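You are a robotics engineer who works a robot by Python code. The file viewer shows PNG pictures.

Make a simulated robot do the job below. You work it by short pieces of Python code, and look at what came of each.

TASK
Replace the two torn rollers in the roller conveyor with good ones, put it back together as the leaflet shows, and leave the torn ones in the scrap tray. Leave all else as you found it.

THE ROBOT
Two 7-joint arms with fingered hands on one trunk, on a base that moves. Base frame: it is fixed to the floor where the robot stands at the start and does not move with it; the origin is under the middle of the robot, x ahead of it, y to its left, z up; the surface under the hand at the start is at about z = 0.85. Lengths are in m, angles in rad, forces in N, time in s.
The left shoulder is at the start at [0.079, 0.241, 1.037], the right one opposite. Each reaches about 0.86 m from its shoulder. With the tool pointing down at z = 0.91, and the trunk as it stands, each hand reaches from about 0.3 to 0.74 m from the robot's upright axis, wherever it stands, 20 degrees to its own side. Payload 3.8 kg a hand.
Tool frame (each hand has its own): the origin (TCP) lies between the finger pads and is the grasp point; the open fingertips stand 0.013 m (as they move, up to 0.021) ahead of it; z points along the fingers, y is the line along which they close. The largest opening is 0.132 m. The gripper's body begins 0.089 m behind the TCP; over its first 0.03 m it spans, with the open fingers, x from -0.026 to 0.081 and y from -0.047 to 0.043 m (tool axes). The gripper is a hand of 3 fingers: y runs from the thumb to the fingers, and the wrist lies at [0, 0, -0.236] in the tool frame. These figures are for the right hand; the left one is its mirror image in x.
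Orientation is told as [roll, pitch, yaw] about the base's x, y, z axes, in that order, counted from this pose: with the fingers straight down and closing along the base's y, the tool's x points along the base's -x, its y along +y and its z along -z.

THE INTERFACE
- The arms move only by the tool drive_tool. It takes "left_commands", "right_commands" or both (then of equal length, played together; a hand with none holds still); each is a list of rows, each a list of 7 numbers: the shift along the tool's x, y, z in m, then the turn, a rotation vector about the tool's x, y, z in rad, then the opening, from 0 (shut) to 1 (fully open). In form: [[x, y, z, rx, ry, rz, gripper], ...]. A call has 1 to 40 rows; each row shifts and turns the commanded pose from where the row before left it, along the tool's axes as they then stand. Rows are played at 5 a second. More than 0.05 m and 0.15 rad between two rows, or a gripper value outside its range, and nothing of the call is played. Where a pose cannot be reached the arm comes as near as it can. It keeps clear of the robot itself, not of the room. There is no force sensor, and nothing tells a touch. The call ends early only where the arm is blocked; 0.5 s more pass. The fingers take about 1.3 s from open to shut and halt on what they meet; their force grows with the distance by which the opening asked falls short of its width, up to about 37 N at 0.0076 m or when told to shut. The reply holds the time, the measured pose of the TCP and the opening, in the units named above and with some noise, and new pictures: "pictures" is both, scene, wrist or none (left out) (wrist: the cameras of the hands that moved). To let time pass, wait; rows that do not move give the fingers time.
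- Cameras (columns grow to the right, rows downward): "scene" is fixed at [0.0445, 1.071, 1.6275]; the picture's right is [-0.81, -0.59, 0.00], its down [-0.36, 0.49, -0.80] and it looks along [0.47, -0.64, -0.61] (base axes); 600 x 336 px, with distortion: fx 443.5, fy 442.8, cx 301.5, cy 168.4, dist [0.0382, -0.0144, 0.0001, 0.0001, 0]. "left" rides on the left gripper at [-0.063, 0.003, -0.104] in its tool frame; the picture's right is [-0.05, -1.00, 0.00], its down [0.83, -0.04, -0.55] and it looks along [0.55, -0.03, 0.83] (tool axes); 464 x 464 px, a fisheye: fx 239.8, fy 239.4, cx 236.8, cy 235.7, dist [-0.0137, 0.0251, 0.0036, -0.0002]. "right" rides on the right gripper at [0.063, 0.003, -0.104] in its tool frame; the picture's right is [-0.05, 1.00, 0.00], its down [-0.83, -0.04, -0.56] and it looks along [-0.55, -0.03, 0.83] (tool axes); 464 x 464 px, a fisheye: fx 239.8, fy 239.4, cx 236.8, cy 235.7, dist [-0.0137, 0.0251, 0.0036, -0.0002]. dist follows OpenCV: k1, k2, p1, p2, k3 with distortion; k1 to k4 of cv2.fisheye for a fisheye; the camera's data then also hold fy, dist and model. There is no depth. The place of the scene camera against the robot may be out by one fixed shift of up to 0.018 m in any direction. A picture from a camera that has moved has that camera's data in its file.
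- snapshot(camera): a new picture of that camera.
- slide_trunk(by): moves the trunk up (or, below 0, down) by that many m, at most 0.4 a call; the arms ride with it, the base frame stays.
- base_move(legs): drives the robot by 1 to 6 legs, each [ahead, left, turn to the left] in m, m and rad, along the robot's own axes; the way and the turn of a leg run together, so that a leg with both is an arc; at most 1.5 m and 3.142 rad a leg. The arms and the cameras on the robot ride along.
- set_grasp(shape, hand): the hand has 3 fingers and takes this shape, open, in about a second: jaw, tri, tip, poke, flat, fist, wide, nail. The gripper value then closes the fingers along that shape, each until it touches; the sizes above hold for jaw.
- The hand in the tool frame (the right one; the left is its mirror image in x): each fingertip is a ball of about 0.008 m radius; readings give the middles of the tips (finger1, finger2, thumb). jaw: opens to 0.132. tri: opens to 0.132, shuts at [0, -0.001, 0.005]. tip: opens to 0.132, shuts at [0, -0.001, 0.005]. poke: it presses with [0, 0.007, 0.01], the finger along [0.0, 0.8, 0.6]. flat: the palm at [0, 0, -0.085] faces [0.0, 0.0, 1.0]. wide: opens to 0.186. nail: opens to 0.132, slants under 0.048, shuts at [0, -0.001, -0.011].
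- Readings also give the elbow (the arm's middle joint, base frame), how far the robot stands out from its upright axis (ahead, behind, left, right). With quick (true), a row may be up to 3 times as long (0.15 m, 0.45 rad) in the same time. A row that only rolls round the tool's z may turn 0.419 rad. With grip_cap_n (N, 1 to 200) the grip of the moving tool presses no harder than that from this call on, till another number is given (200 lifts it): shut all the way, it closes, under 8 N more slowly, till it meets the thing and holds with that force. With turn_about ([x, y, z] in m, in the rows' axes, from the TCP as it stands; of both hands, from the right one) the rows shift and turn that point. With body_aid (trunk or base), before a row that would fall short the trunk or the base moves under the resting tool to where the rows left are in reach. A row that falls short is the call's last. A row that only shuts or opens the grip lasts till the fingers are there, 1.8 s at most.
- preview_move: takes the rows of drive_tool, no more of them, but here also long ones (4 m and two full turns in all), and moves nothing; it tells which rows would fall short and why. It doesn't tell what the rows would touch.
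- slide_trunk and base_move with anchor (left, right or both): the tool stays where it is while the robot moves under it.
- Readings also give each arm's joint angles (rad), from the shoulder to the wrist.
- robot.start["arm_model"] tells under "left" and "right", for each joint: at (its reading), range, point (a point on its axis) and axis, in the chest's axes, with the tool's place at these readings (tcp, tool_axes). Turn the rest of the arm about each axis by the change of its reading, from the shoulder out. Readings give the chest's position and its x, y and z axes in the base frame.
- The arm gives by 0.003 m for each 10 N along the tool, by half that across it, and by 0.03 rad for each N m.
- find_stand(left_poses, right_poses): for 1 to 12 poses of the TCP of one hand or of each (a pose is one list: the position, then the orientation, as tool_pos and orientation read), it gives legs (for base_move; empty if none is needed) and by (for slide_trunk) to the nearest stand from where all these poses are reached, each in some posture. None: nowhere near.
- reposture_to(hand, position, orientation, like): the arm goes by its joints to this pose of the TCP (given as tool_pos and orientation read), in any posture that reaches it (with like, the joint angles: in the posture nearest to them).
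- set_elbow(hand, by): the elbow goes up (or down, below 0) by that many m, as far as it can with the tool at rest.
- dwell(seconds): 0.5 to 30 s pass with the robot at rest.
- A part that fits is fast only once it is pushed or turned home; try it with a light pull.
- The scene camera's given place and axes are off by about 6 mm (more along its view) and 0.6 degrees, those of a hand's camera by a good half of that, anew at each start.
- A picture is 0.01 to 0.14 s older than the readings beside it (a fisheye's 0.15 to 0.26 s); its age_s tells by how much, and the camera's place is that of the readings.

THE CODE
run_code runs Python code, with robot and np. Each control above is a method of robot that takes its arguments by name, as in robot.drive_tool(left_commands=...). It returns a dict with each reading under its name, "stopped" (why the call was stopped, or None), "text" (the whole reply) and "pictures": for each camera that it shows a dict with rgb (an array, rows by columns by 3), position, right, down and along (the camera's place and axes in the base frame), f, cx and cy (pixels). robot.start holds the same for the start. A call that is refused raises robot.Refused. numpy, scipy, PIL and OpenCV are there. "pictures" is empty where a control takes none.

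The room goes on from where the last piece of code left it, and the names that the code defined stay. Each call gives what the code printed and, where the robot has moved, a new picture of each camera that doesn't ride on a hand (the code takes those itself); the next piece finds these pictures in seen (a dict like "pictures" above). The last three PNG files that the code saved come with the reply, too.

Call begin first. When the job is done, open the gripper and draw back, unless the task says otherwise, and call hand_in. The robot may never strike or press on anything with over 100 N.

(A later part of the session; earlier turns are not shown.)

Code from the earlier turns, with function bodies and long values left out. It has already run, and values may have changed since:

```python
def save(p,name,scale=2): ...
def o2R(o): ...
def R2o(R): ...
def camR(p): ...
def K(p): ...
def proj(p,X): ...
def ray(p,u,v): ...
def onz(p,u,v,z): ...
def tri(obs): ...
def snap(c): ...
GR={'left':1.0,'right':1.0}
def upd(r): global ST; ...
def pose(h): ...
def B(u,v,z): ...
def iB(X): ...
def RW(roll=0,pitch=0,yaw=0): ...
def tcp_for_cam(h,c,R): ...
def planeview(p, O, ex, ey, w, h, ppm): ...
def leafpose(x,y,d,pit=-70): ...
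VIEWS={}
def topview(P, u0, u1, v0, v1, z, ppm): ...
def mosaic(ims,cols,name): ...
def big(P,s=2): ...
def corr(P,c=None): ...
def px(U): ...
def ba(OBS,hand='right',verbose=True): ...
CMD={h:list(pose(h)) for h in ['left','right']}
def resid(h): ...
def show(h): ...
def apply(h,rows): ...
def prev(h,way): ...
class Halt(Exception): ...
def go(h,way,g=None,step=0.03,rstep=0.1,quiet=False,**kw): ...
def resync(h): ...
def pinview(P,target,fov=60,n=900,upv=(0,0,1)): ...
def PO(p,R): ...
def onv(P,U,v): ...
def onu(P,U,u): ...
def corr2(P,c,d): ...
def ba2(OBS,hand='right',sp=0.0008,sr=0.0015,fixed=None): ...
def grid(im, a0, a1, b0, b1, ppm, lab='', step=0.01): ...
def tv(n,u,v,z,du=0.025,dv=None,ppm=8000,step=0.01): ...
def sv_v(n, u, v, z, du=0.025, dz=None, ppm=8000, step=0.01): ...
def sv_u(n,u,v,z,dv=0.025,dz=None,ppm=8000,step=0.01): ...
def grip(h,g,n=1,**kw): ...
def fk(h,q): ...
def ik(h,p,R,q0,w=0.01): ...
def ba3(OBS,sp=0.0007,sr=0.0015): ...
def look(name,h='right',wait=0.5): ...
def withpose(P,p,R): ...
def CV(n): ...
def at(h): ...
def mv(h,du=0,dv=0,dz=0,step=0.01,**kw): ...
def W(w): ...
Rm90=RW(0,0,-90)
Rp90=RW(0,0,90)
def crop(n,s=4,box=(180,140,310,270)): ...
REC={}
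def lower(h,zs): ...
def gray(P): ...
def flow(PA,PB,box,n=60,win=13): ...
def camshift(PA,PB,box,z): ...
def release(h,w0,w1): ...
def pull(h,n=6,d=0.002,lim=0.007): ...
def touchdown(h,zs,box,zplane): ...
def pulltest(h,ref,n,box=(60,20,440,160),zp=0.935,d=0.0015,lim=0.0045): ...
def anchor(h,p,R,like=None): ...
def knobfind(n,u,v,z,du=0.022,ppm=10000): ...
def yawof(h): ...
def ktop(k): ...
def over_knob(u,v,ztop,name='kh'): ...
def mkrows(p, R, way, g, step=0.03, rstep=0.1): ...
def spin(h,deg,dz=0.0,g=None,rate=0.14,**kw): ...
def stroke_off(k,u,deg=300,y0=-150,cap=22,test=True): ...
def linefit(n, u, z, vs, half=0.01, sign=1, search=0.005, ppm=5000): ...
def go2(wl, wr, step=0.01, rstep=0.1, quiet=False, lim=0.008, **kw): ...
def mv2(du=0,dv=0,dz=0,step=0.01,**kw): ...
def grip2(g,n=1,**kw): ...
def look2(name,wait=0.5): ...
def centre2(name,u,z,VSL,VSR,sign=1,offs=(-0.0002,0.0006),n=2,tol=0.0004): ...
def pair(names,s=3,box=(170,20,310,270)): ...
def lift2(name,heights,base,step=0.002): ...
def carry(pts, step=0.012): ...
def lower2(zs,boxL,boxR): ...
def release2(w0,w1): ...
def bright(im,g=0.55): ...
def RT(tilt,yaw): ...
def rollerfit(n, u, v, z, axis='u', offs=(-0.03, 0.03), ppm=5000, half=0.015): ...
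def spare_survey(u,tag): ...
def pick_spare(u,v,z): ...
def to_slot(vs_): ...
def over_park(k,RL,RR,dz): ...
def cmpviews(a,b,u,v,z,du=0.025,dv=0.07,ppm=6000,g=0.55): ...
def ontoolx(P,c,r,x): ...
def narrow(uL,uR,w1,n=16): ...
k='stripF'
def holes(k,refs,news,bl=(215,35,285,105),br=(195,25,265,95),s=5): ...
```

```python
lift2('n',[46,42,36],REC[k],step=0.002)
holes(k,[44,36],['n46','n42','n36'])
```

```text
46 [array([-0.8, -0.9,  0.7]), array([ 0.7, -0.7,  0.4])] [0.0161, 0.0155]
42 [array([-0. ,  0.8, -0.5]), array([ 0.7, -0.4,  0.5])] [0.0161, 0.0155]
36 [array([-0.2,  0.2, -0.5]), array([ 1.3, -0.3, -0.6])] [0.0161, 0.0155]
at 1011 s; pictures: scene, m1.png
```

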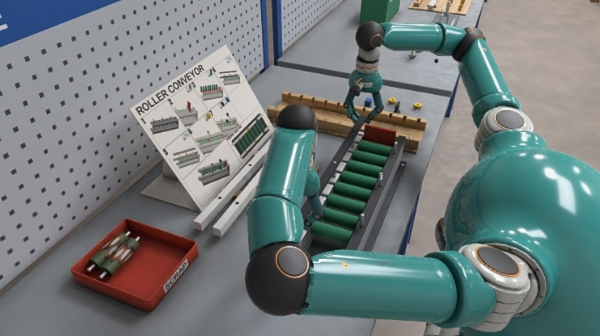

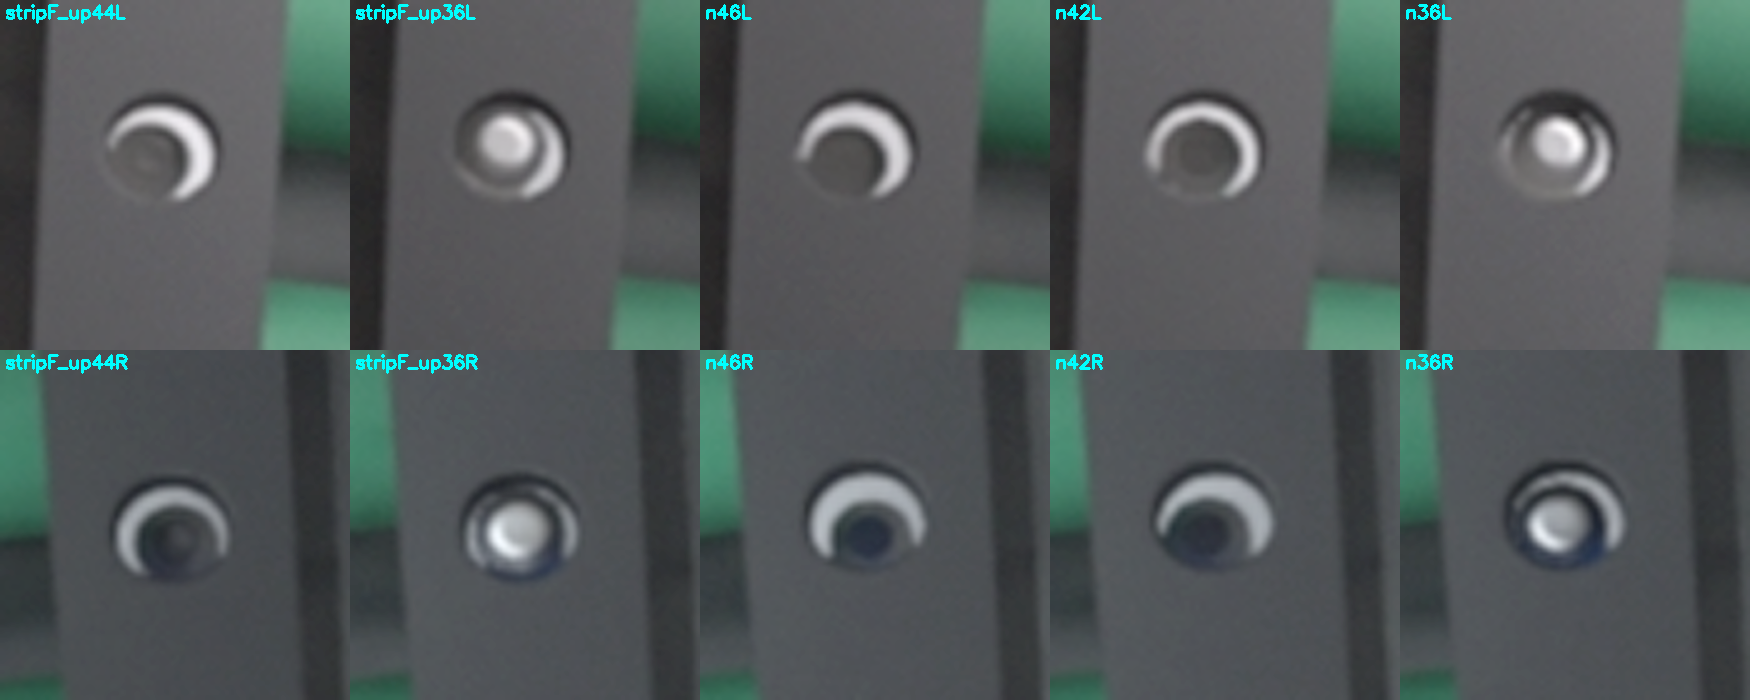

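```python
lift2('n',[28,20,12,5,0],REC[k],step=0.003)
mosaic(pair(['stripF_closed','n0','n20'],2,(160,20,320,290)),6,'m1.png')
```

```text
28 [array([-0.7,  0.9,  0.6]), array([ 0.8, -1.5, -0.7])] [0.016, 0.0149]
20 [array([-0.3,  0.7, -0.5]), array([ 0.2, -0.3,  0.6])] [0.016, 0.0149]
12 [array([ 0.7, -0.7, -0.9]), array([-0.5,  0.2,  0.2])] [0.016, 0.0149]
5 [array([-0.3, -0.3, -0.3]), array([ 0.2, -0.8, -0.6])] [0.016, 0.0149]
0 [array([-0.3,  0.5,  0.8]), array([ 0.3, -0.9,  0.1])] [0.016, 0.0149]
at 1018 s; pictures: scene, m1.png
```

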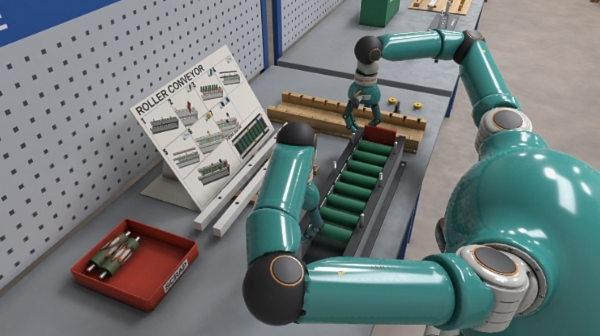

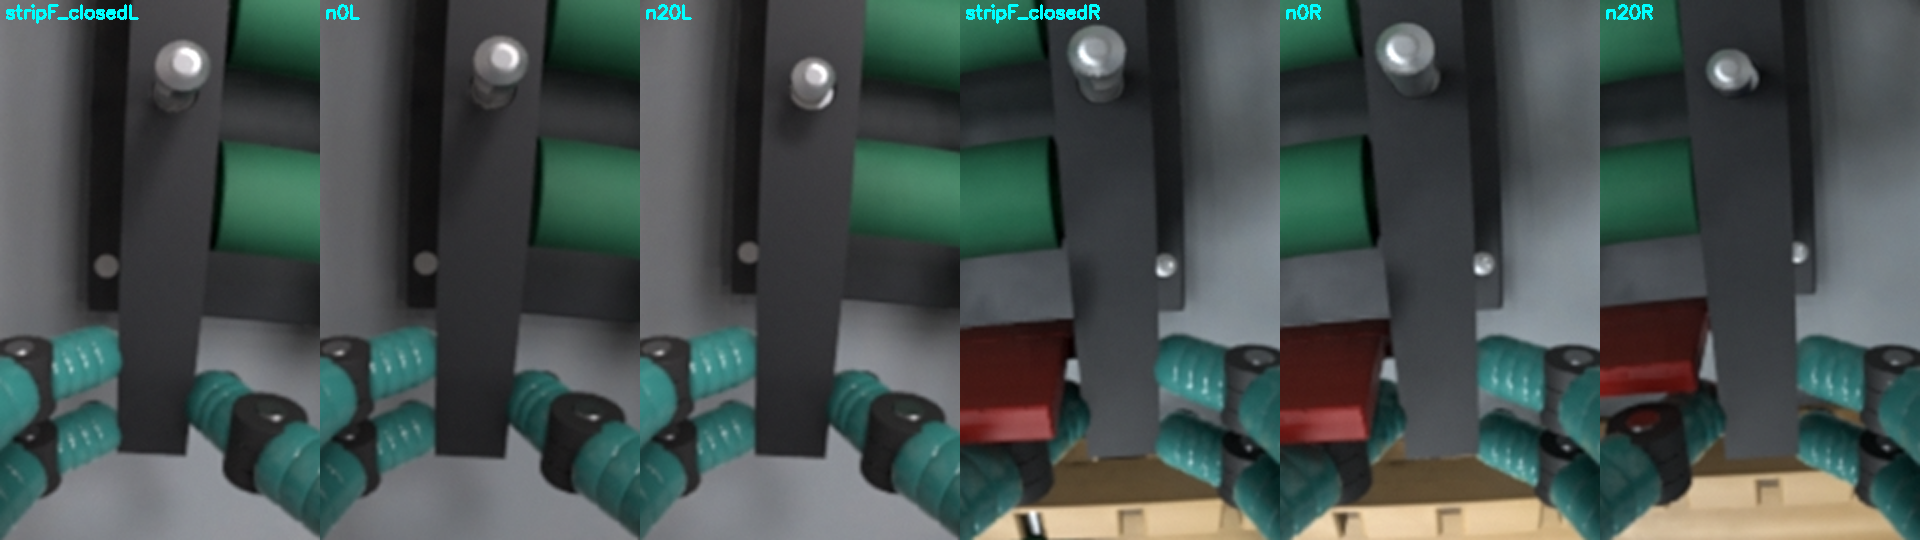

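```python
mv2(dz=-0.0007,step=0.001,quiet=True)
release2(0.016,0.029)
look2('o',0.6)
mv2(dz=0.07,step=0.007)
look2('o2',0.5)
mosaic(pair(['stripF_open','o','o2'],2,(160,20,320,290)),6,'m1.png')
```

```text
left uvz [0.546  0.4311 1.0045] res mm [0.9 1.1 0.2] mrad [-2.  1. -1.] w 0.0289 q [ 2.29  1.18 -1.21  1.9  -1.15  1.77 -1.84] t 1023.8
right uvz [ 0.5477 -0.0292  1.0044] res mm [ 0.9 -0.2  0.6] mrad [ 0.  2. -4.] w 0.0272 q [ 2.23  1.66 -1.28  1.9   1.97 -1.81  0.8 ] t 1023.8
at 1024 s; pictures: scene, m1.png
```

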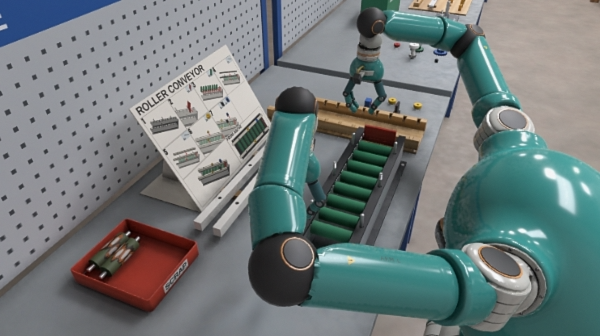

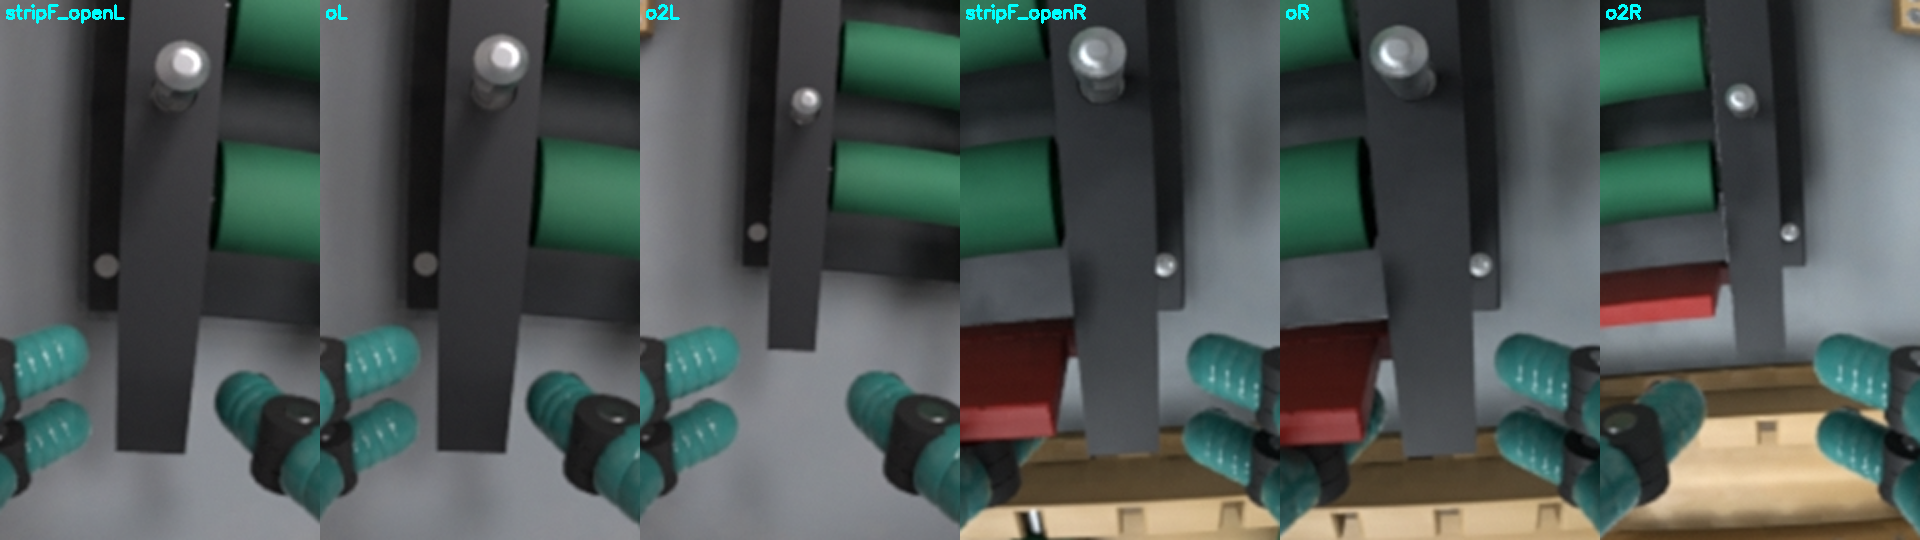

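```python
mv('right',dz=0.02,step=0.01,quiet=True)
spin('right',180)
k='railN'
go2([(B(0.62,0.42,1.01),Rm90),(B(0.70,0.42,0.97),Rm90),(B(0.7367,0.42,0.94),Rm90)],[(B(0.62,0.116,1.01),Rp90),(B(0.70,0.116,0.97),Rp90),(B(0.7373,0.116,0.94),Rp90)],step=0.015)
anchor('left',B(*REC[k]['parkL'])+[0,0,0.04],Rm90)
anchor('right',B(*REC[k]['parkR'])+[0,0,0.04],Rp90)
look2('c',1.0)
mosaic(pair(['railN_left','c'],3,(160,20,320,290)),4,'m1.png')
ims=[tv(n+'*',0.76,v,0.8907,0.055,0.07,ppm=3400) for n,v in (('railN_leftL',0.39),('cL',0.39),('railN_leftR',0.08),('cR',0.08))]
mosaic(ims,4,'m2.png')
```

```text
right uvz [ 0.5476 -0.029   1.0239] res mm [ 0.8 -0.   0.1] mrad [2. 1. 5.] w 0.0272 q [ 2.07  1.62 -1.02  1.86  1.96 -1.92 -2.33] t 1030.2
left uvz [0.7366 0.4198 0.9394] res mm [-0.1 -0.2 -0.6] mrad [-2.  1. -1.] w 0.0289 q [ 2.2   0.8  -1.33  1.04 -1.42  1.73 -2.4 ] t 1034.8
right uvz [0.7367 0.1167 0.9394] res mm [-0.6  0.7 -0.6] mrad [3. 5. 2.] w 0.0272 q [ 2.14  0.91 -1.27  1.09  1.69 -1.76 -2.47] t 1034.8
left uvz [0.7363 0.42   0.9257] res mm [-0.4 -0.   0.2] mrad [-2. -1. -1.] w 0.0289 q [ 2.18  0.8  -1.33  1.06 -1.42  1.7  -2.39] t 1035.5
right uvz [0.7375 0.1151 0.9249] res mm [ 0.2 -0.9 -0.6] mrad [2. 4. 2.] w 0.0272 q [ 2.13  0.92 -1.25  1.12  1.67 -1.75 -2.45] t 1036.9
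at 1038 s; pictures: scene, m1.png, m2.png
```

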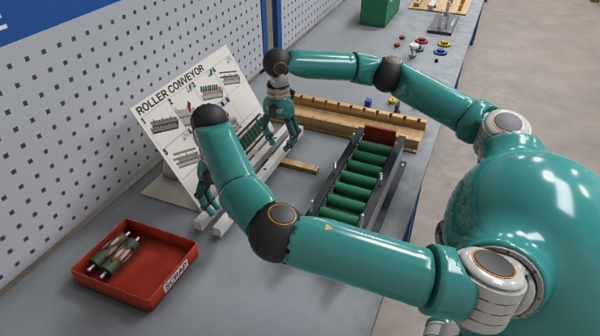

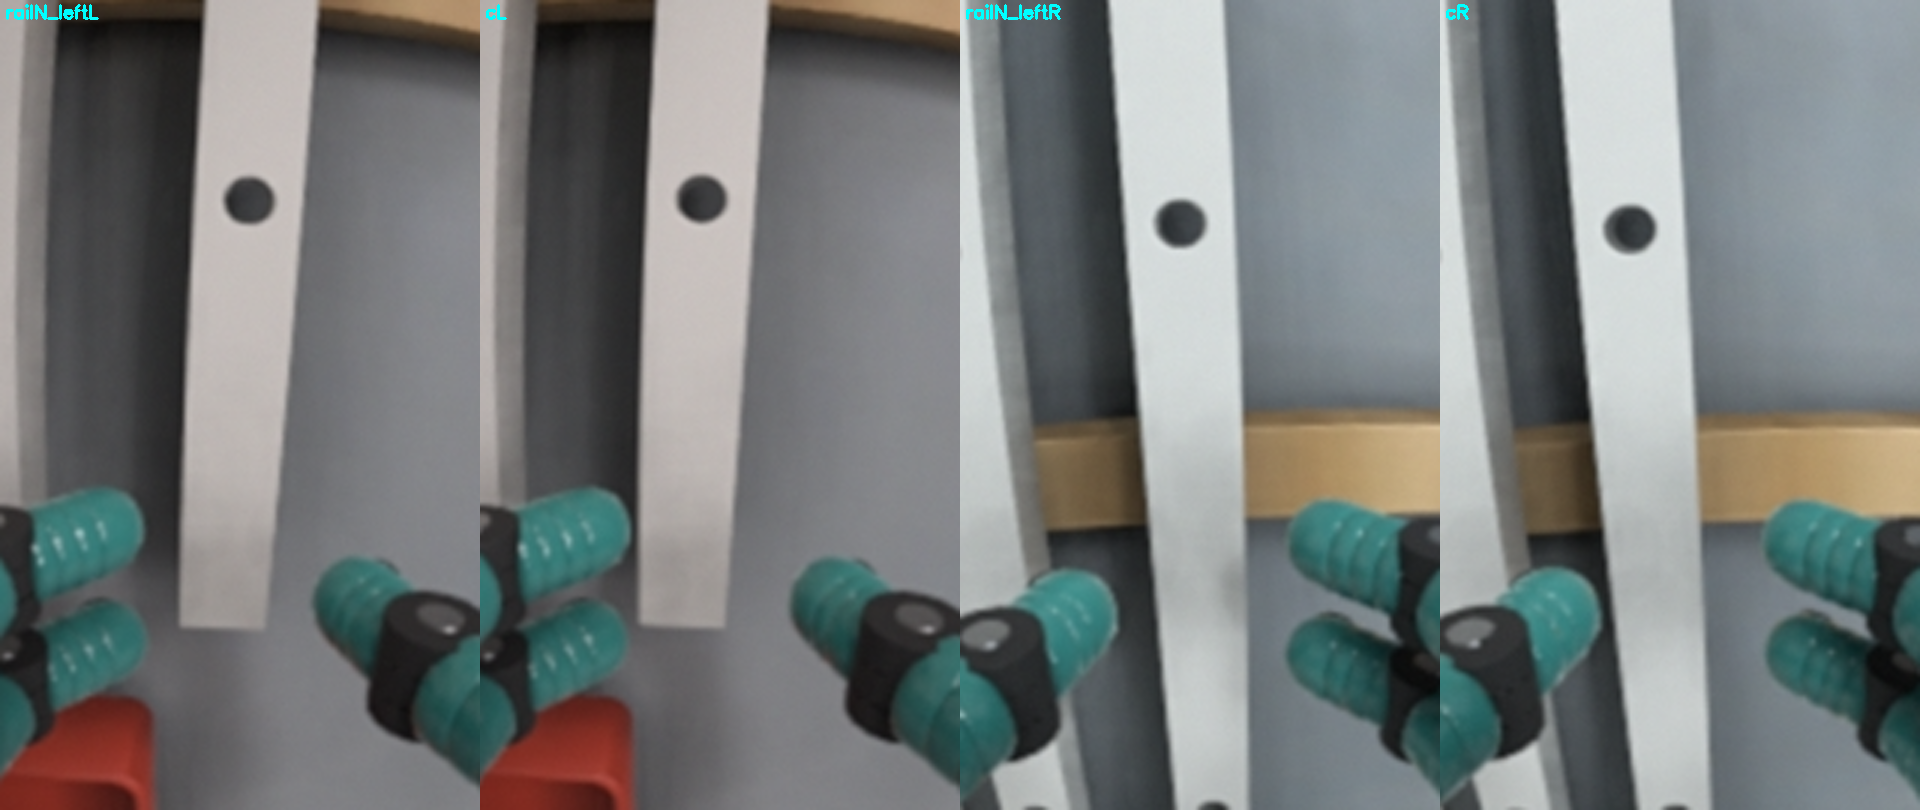

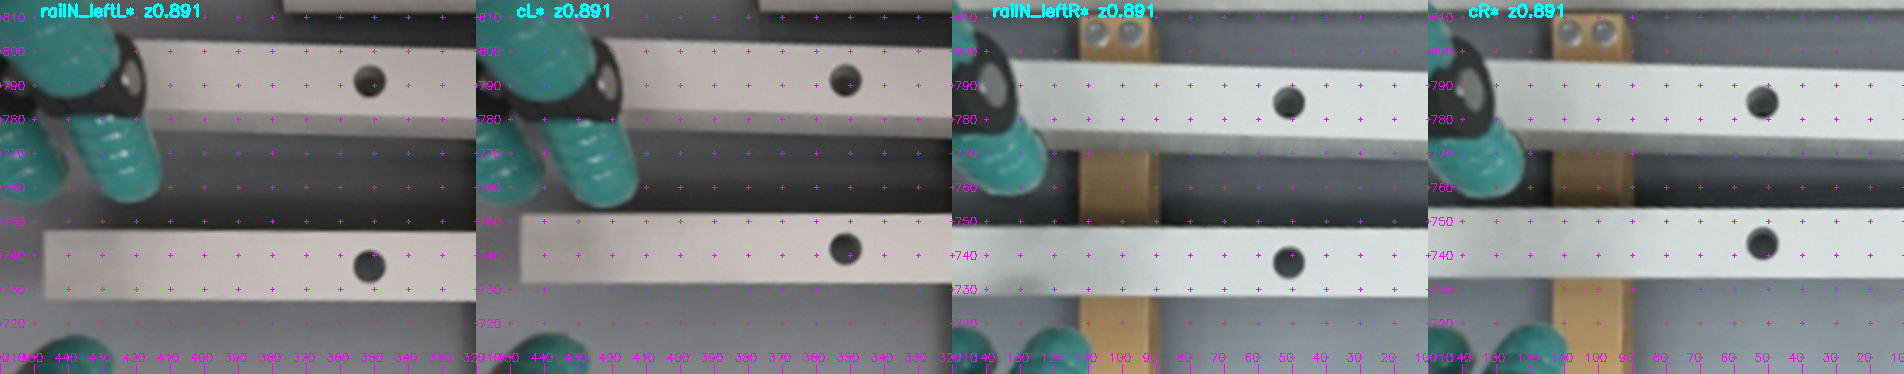

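```python
go2([(B(0.703,0.42,0.925),None)],[(B(0.7015,0.116,0.925),None)],step=0.01,quiet=True)
grip2(W(0.11),n=3)
go2([(B(0.703,0.42,0.907),None)],[(B(0.7015,0.116,0.907),None)],step=0.006,quiet=True)
look2('c',0.6)
ims=[tv(n+'*',0.76,v,0.8907,0.055,0.07,ppm=5000) for n,v in (('cL',0.39),('cR',0.08))]
mosaic(ims,2,'m2.png')
for h,n in (('left','cL'),('right','cR')):
    P=VIEWS[n]; print(h,[np.round(iB(CMD[h][0]+CMD[h][1]@t),4).tolist() for t in P['tips']])
print(linefit('cL*',0.7422,0.8907,[0.33,0.37,0.39]),linefit('cL*',0.792,0.8907,[0.33,0.37,0.39]))
print(linefit('cR*',0.7437,0.8907,[0.02,0.035,0.07,0.08]),linefit('cR*',0.786,0.8907,[0.02,0.035,0.07,0.08]))
```

```text
left w 0.1076 tips [[-12.7, 63.5, 5.6], [11.8, 63.0, 5.0], [0.2, -63.6, 3.8]]
right w 0.1069 tips [[12.3, 62.3, 4.2], [-11.5, 63.7, 5.1], [-0.7, -63.6, 4.4]]
left [[0.7665, 0.4073, 0.9014], [0.766, 0.4318, 0.902], [0.6394, 0.4202, 0.9032]]
right [[0.6392, 0.1037, 0.9028], [0.6378, 0.1275, 0.9019], [0.7651, 0.1167, 0.9026]]
cL* u 0.7397 slope 1.4 mrad width [24.3 24.3 24.4] res [ 0. -0.  0.]
cL* u 0.7930 slope 30.5 mrad width [20.1 20.1 20.2] res [-0.  0. -0.]
[0.7397 0.0014] [0.793  0.0305]
cR* u 0.7436 slope 1.1 mrad width [20.4 20.4 20.4 20.4] res [-0.  0.  0. -0.]
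cR* u 0.7870 slope 27.9 mrad width [20.4 20.4 20.5 20.5] res [ 0. -0.  0.  0.]
[0.7436 0.0011] [0.787  0.0279]
at 1043 s; pictures: scene, m2.png
```

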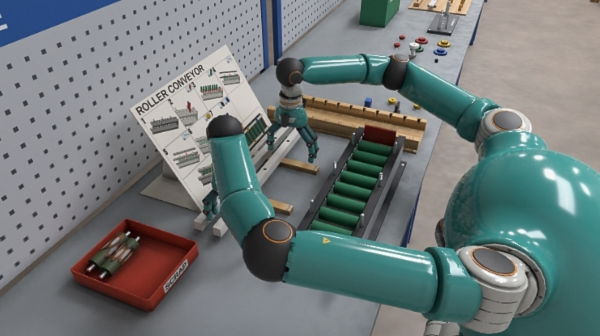

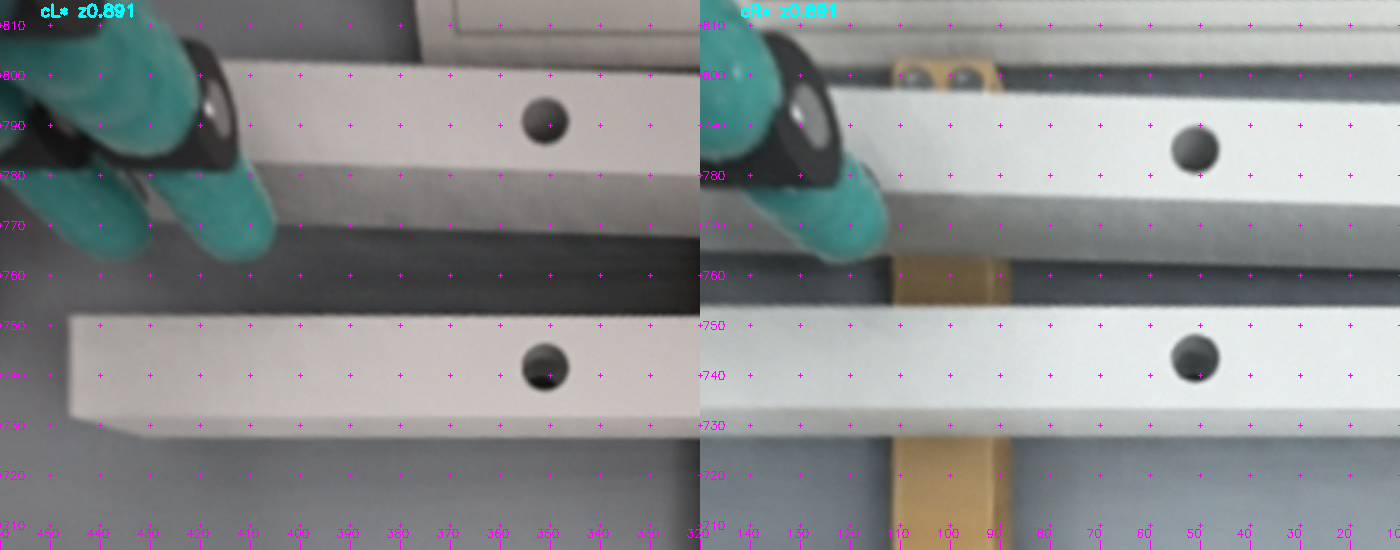

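```python
go2([(B(0.703,0.42,0.8855),None)],[(B(0.7015,0.116,0.8855),None)],step=0.004,quiet=True)
# first draw with upright fingers, then narrow
go2([(B(0.690,0.42,0.8855),None)],[(B(0.6905,0.116,0.8855),None)],step=0.002,quiet=True)
narrow(0.7305,0.7310,0.028,20)
look2('c',0.6); show('left'); show('right')
mosaic(pair(['railN_rel','c'],3,(160,20,320,290)),4,'m1.png')
```

```text
None
left uvz [0.7292 0.4195 0.8859] res mm [-1.3 -0.5  0.4] mrad [-2. -1. -1.] w 0.029 q [ 2.09  0.82 -1.33  1.15 -1.46  1.63 -2.34] t 1051.0
right uvz [0.7307 0.1159 0.8843] res mm [-0.3 -0.2 -1.2] mrad [2. 4. 2.] w 0.0277 q [ 2.01  0.92 -1.24  1.2   1.63 -1.67 -2.42] t 1051.0
at 1051 s; pictures: scene, m1.png
```

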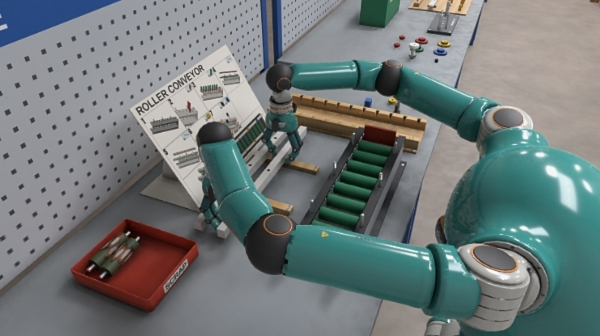

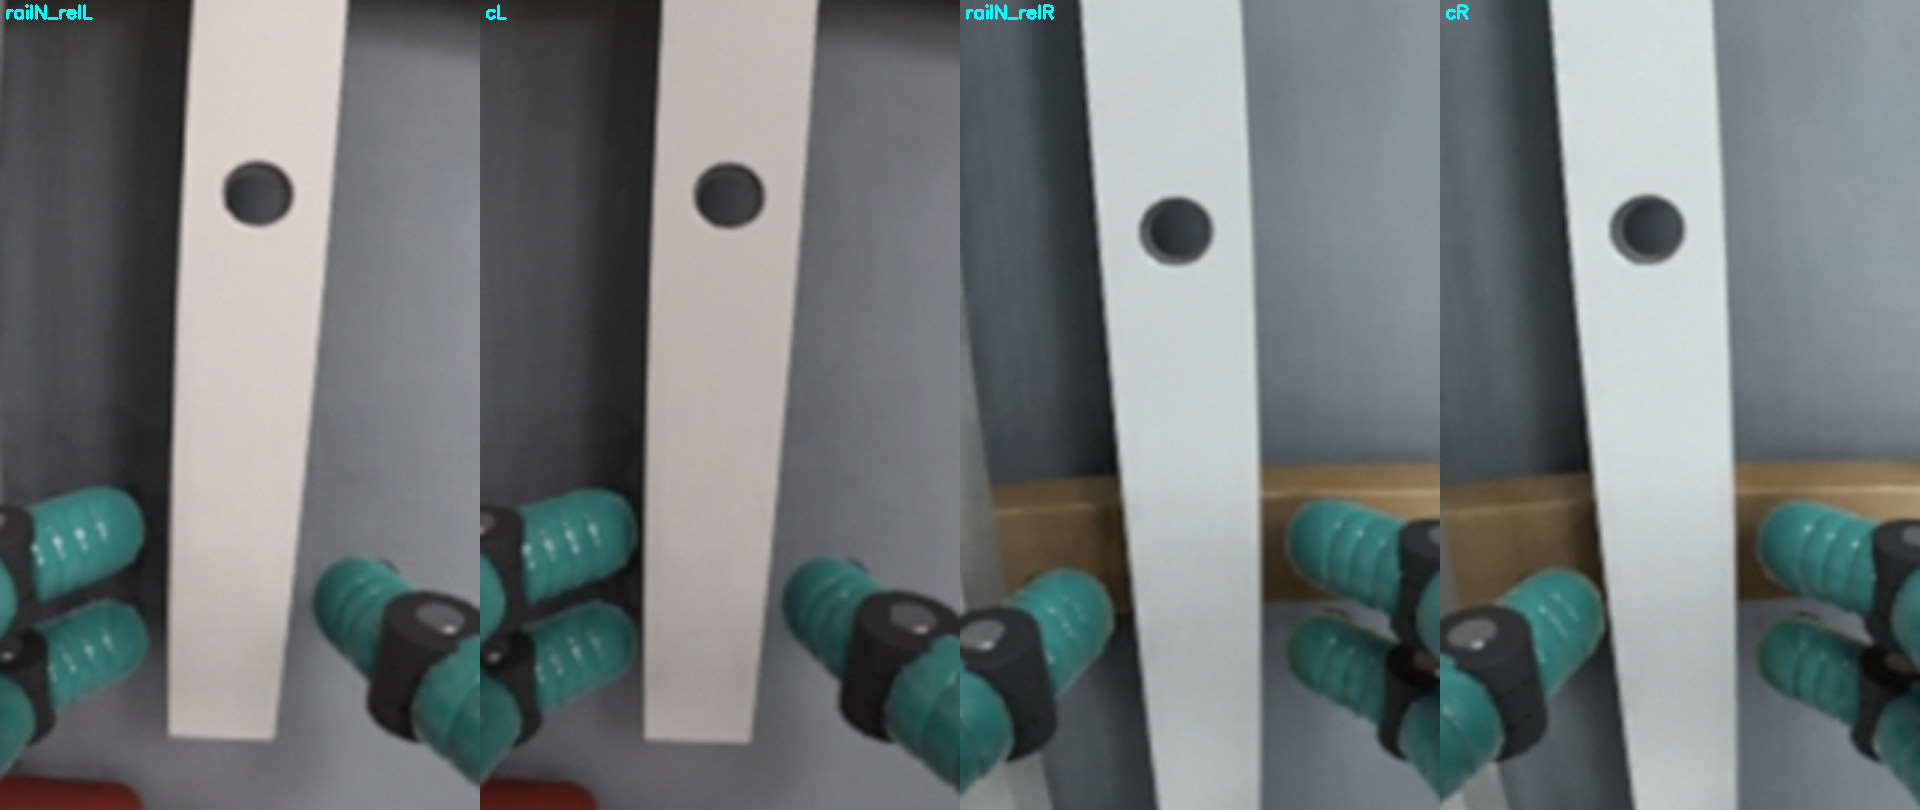

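```python
go2([(B(0.7315,0.42,0.8855),None)],[(B(0.7323,0.116,0.8855),None)],step=0.002,quiet=True)
grip2(0,grip_cap_n=12)
look2('g',0.6)
mv2(dz=0.015,step=0.004)
look2('g2',0.6)
mosaic(pair(['railN_closed','g','g2'],2,(160,20,320,290)),6,'m1.png')
```

```text
left w 0.0153 tips [[-12.1, 16.0, 5.7], [10.9, 15.4, 5.4], [0.1, -15.9, 3.8]]
right w 0.0175 tips [[12.3, 15.8, 4.8], [-12.0, 15.6, 5.3], [0.0, -15.9, 4.1]]
left uvz [0.7317 0.4211 0.9017] res mm [0.2 1.1 1.2] mrad [-2. -1. -1.] w 0.0153 q [ 2.11  0.82 -1.32  1.13 -1.45  1.66 -2.35] t 1055.1
right uvz [0.7325 0.1167 0.9013] res mm [0.2 0.6 0.8] mrad [2. 5. 2.] w 0.0175 q [ 2.04  0.92 -1.23  1.18  1.64 -1.7  -2.42] t 1055.1
at 1056 s; pictures: scene, m1.png
```

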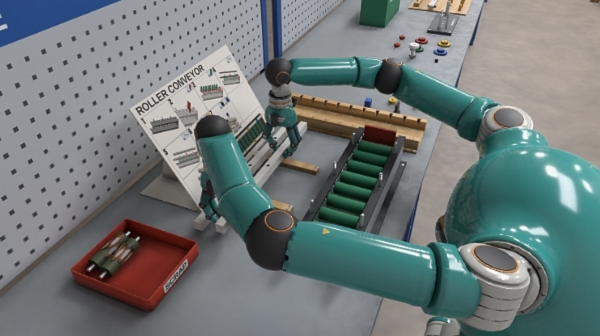

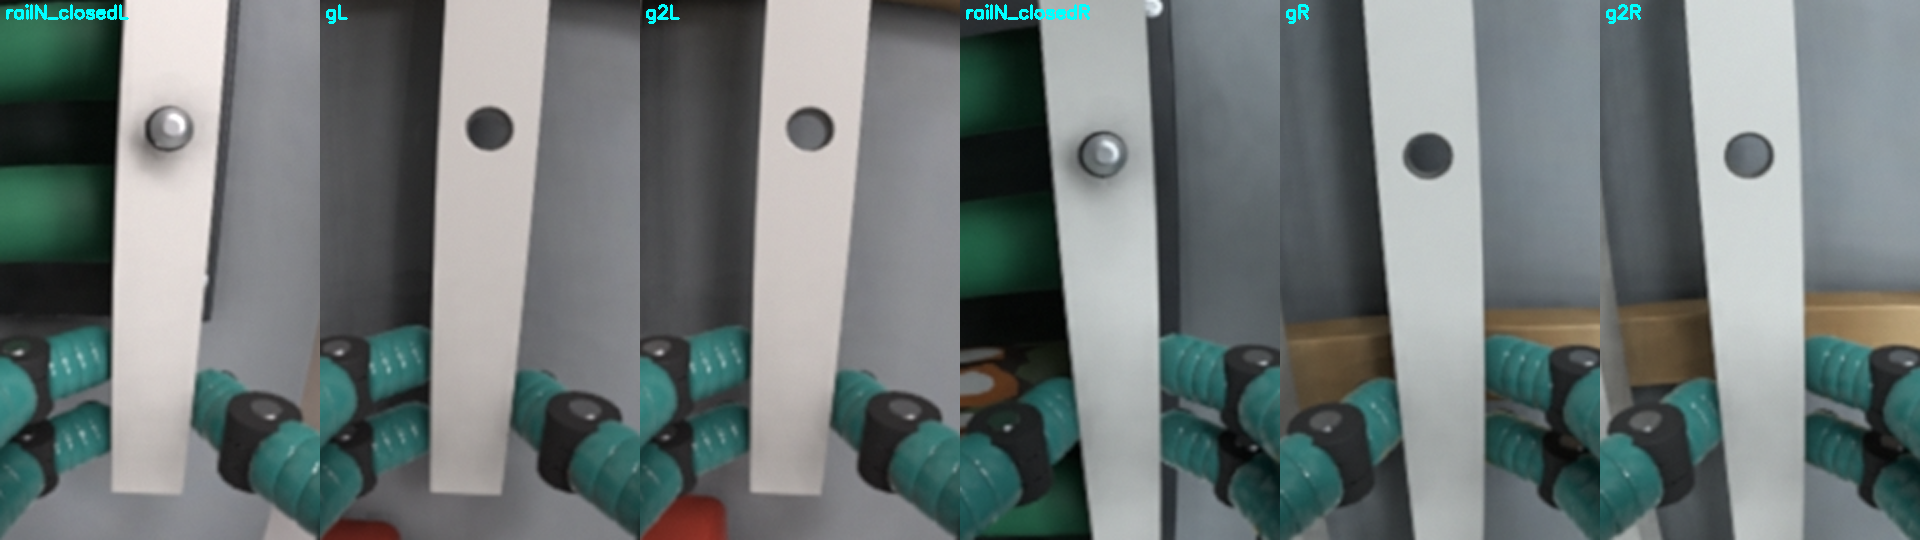

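```python
carry([(0.72,0.94),(0.69,0.98),(0.63,1.015),(0.4299,1.015)],step=0.012)
k='railN'
lift2('n',[48,44],REC[k],step=0.003)
holes(k,[36,42,48],['n48','n44'],bl=(210,50,280,120),br=(197,62,267,132))
```

```text
left uvz [0.4296 0.4213 1.0162] res mm [0.1 1.3 1.2] mrad [-2. -3.  1.] w 0.0154 q [ 2.41  1.25 -1.16  2.25 -0.94  1.68 -1.53] t 1063.9
right uvz [0.4292 0.1153 1.014 ] res mm [-1.1 -0.7 -1. ] mrad [2. 0. 2.] w 0.0166 q [ 2.35  1.45 -1.12  2.3   2.22 -1.73 -1.67] t 1063.9
48 [array([-0.7,  0.6, -0.8]), array([-0.2,  0.9, -0.2])] [0.0154, 0.0166]
44 [array([0.4, 0.7, 0.6]), array([-0.5, -0.2,  0.8])] [0.0154, 0.0166]
at 1067 s; pictures: scene, m1.png
```

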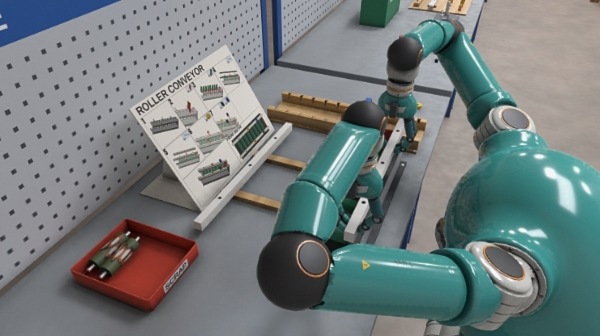

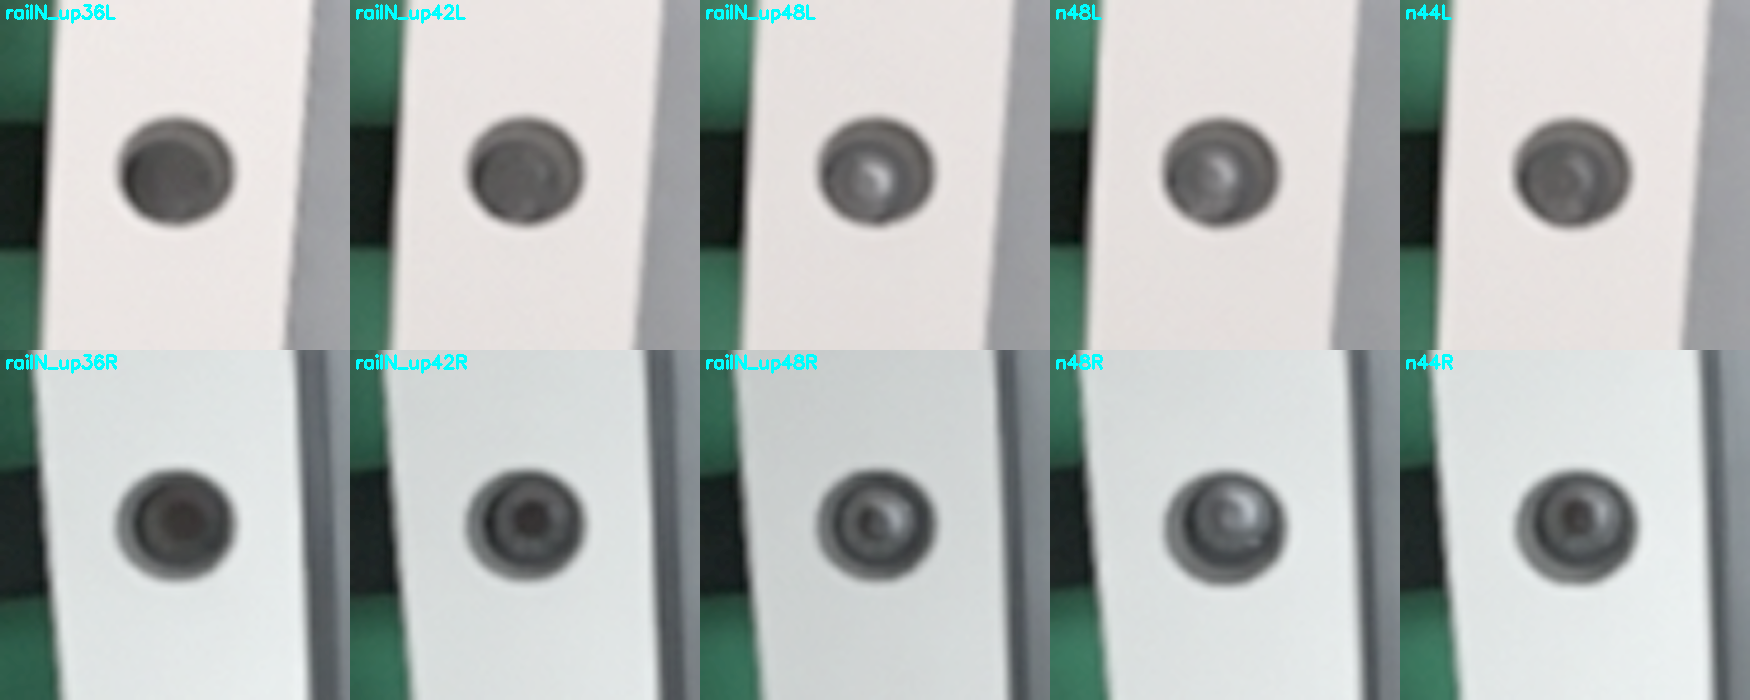

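```python
ok=lift2('n',[40,36,30,24],REC[k],step=0.002)
holes(k,[30,24],['n36','n30','n24'],bl=(210,50,280,120),br=(197,62,267,132))
```

```text
40 [array([-1. ,  0.5,  0.9]), array([ 0.2, -0.2,  0.3])] [0.0157, 0.0166]
36 [array([-0.7,  1.4, -0.1]), array([-0.9, -0.5, -0.4])] [0.0157, 0.0166]
30 [array([-0.4, -0.2,  0.6]), array([-0.8, -0.6,  0.8])] [0.0157, 0.0166]
24 [array([-0.5, -0. , -0.2]), array([-0.5, -0.8,  0.1])] [0.0157, 0.0171]
at 1072 s; pictures: scene, m1.png
```

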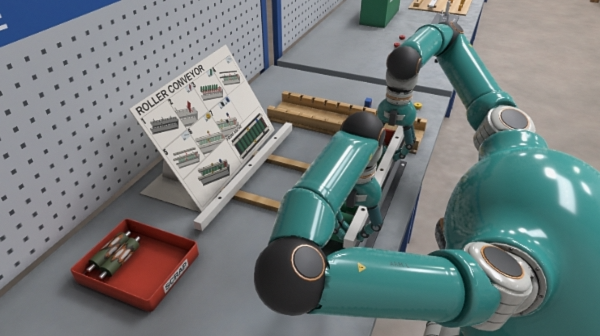

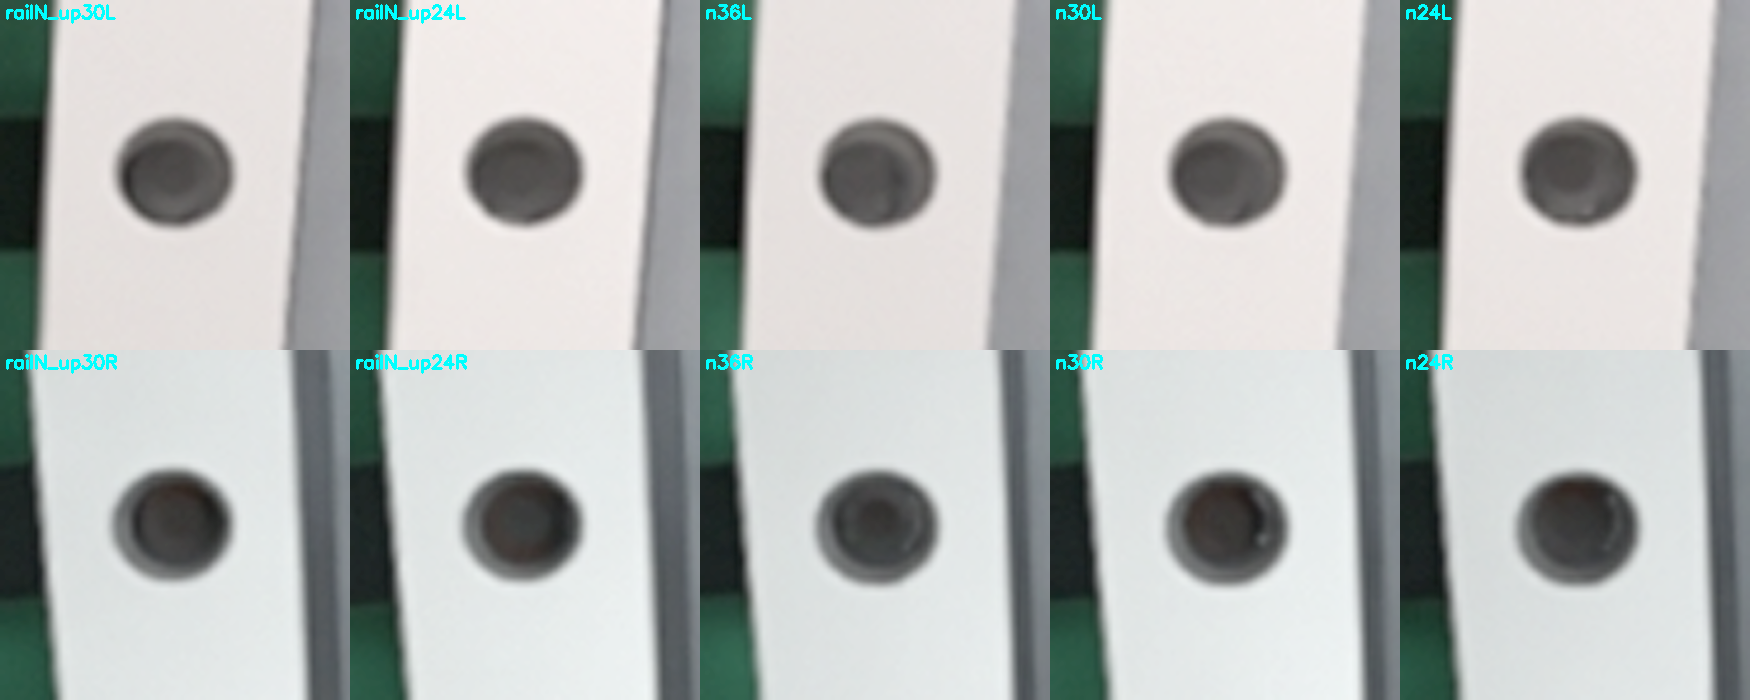

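```python
ok=lift2('n',[18,12,6,2,0],REC[k],step=0.002)
mosaic(pair(['railN_closed','n0','n12'],2,(160,20,320,290)),6,'m1.png')
```

```text
18 [array([-0.6, -0.4, -0.2]), array([0.9, 0.1, 0.9])] [0.0157, 0.0172]
12 [array([ 0. ,  0.4, -0.9]), array([-0.5, -0.1, -0.5])] [0.0157, 0.0172]
6 [array([-0. ,  1.2,  1.5]), array([-1.1, -0.5,  1.3])] [0.0157, 0.0169]
2 [array([-0.3,  0.5,  0.7]), array([-1.8,  1. ,  1. ])] [0.0146, 0.0166]
0 [array([-1.3,  0.2,  1.8]), array([-1.6,  0.2,  0.8])] [0.0146, 0.0167]
at 1079 s; pictures: scene, m1.png
```

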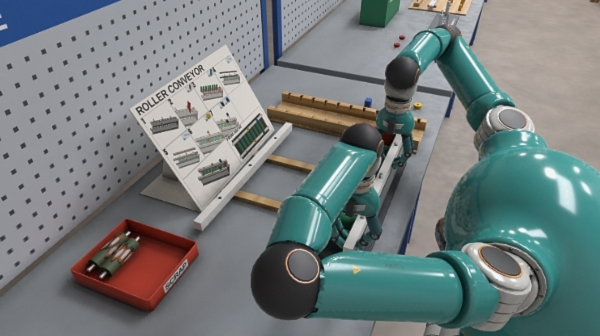

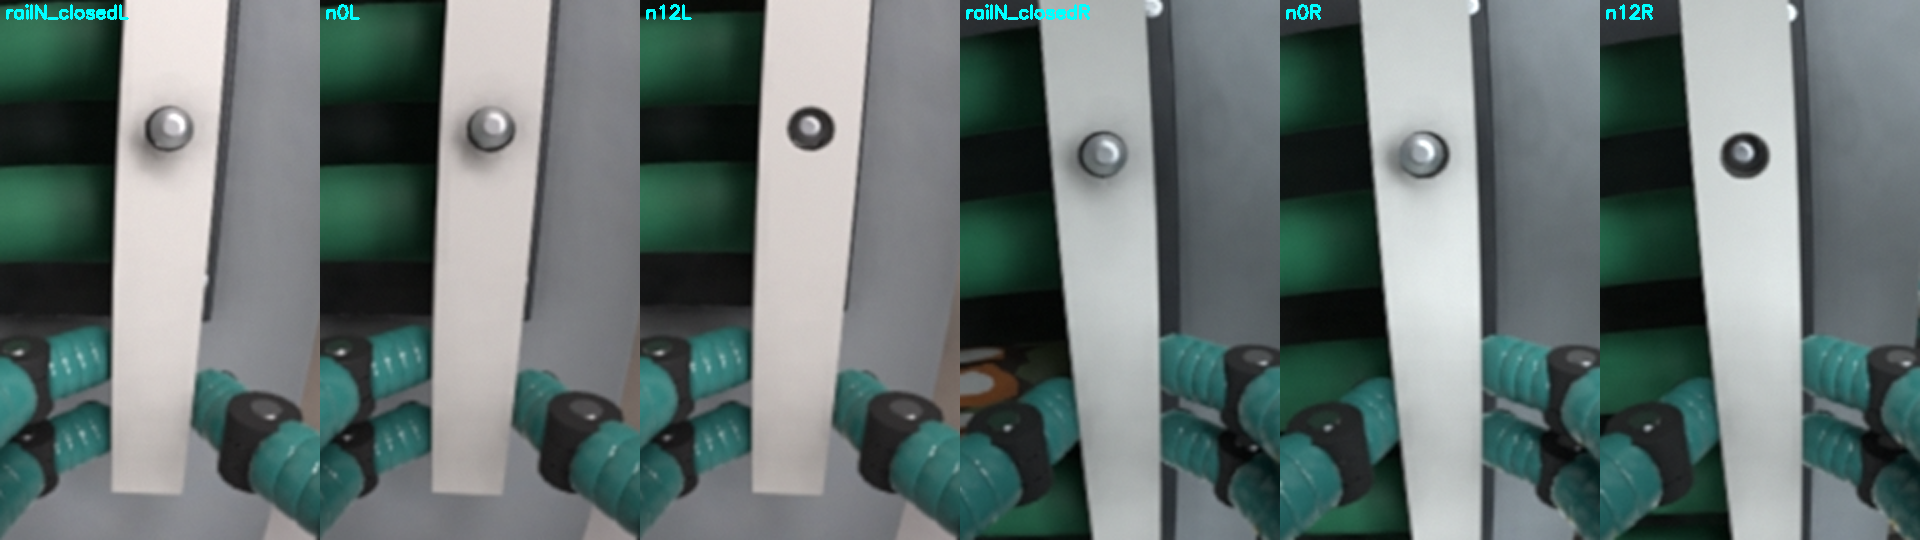

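```python
release2(0.016,0.029)
look2('o',0.6)
mv2(dz=0.06,step=0.008,quiet=True)
mosaic(pair(['railN_open','o'],3,(160,20,320,290)),4,'m1.png')
mv2(du=0.11,dz=0.01,step=0.02,quiet=True)
mv('right',dv=-0.145,step=0.02,quiet=True)
spin('right',-180)
k='railF'
print(np.round(at('left'),4),np.round(at('right'),4))
go2([(B(0.63,0.42,1.011),Rm90),(B(0.70,0.42,0.97),Rm90),(B(0.76,0.42,0.93),Rm90)],[(B(0.63,-0.029,1.011),Rm90),(B(0.70,-0.029,0.97),Rm90),(B(0.76,-0.029,0.93),Rm90)],step=0.015)
anchor('left',B(0.76,0.42,0.9205),Rm90)
anchor('right',B(0.76,-0.029,0.9205),Rm90)
look2('c',1.0)
ims=[tv(n+'*',0.78,v,0.8907,0.055,0.07,ppm=3400) for n,v in (('railF_leftL',0.39),('cL',0.39),('railF_leftR',0.01),('cR',0.01))]
mosaic(ims,4,'m2.png')
```

```text
right uvz [ 0.5393 -0.0292  1.0233] res mm [-0.9 -0.2 -0.2] mrad [-3.  2. -3.] w 0.0293 q [ 2.38  1.67 -1.38  1.89  2.   -1.84  0.8 ] t 1092.8
[0.5396 0.42   1.0235] [ 0.5402 -0.029   1.0235]
left uvz [0.7605 0.4208 0.9281] res mm [ 0.5  0.8 -1.9] mrad [-2.  1. -2.] w 0.0297 q [ 2.2   0.72 -1.36  0.86 -1.42  1.71 -2.5 ] t 1096.9
right uvz [ 0.7602 -0.0283  0.9281] res mm [ 0.2  0.6 -1.9] mrad [-4.  3.  0.] w 0.0293 q [ 2.15  1.07 -1.45  0.9   1.76 -1.68  0.31] t 1096.9
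left uvz [0.7598 0.4223 0.9191] res mm [-0.2  2.3 -1.4] mrad [-2. -1. -2.] w 0.0297 q [ 2.19  0.72 -1.36  0.88 -1.43  1.69 -2.49] t 1097.5
right uvz [ 0.7609 -0.0296  0.9209] res mm [ 0.9 -0.6  0.4] mrad [-6.  3. -0.] w 0.0293 q [ 2.15  1.08 -1.44  0.91  1.75 -1.68  0.31] t 1098.3
at 1099 s; pictures: scene, m1.png, m2.png
```

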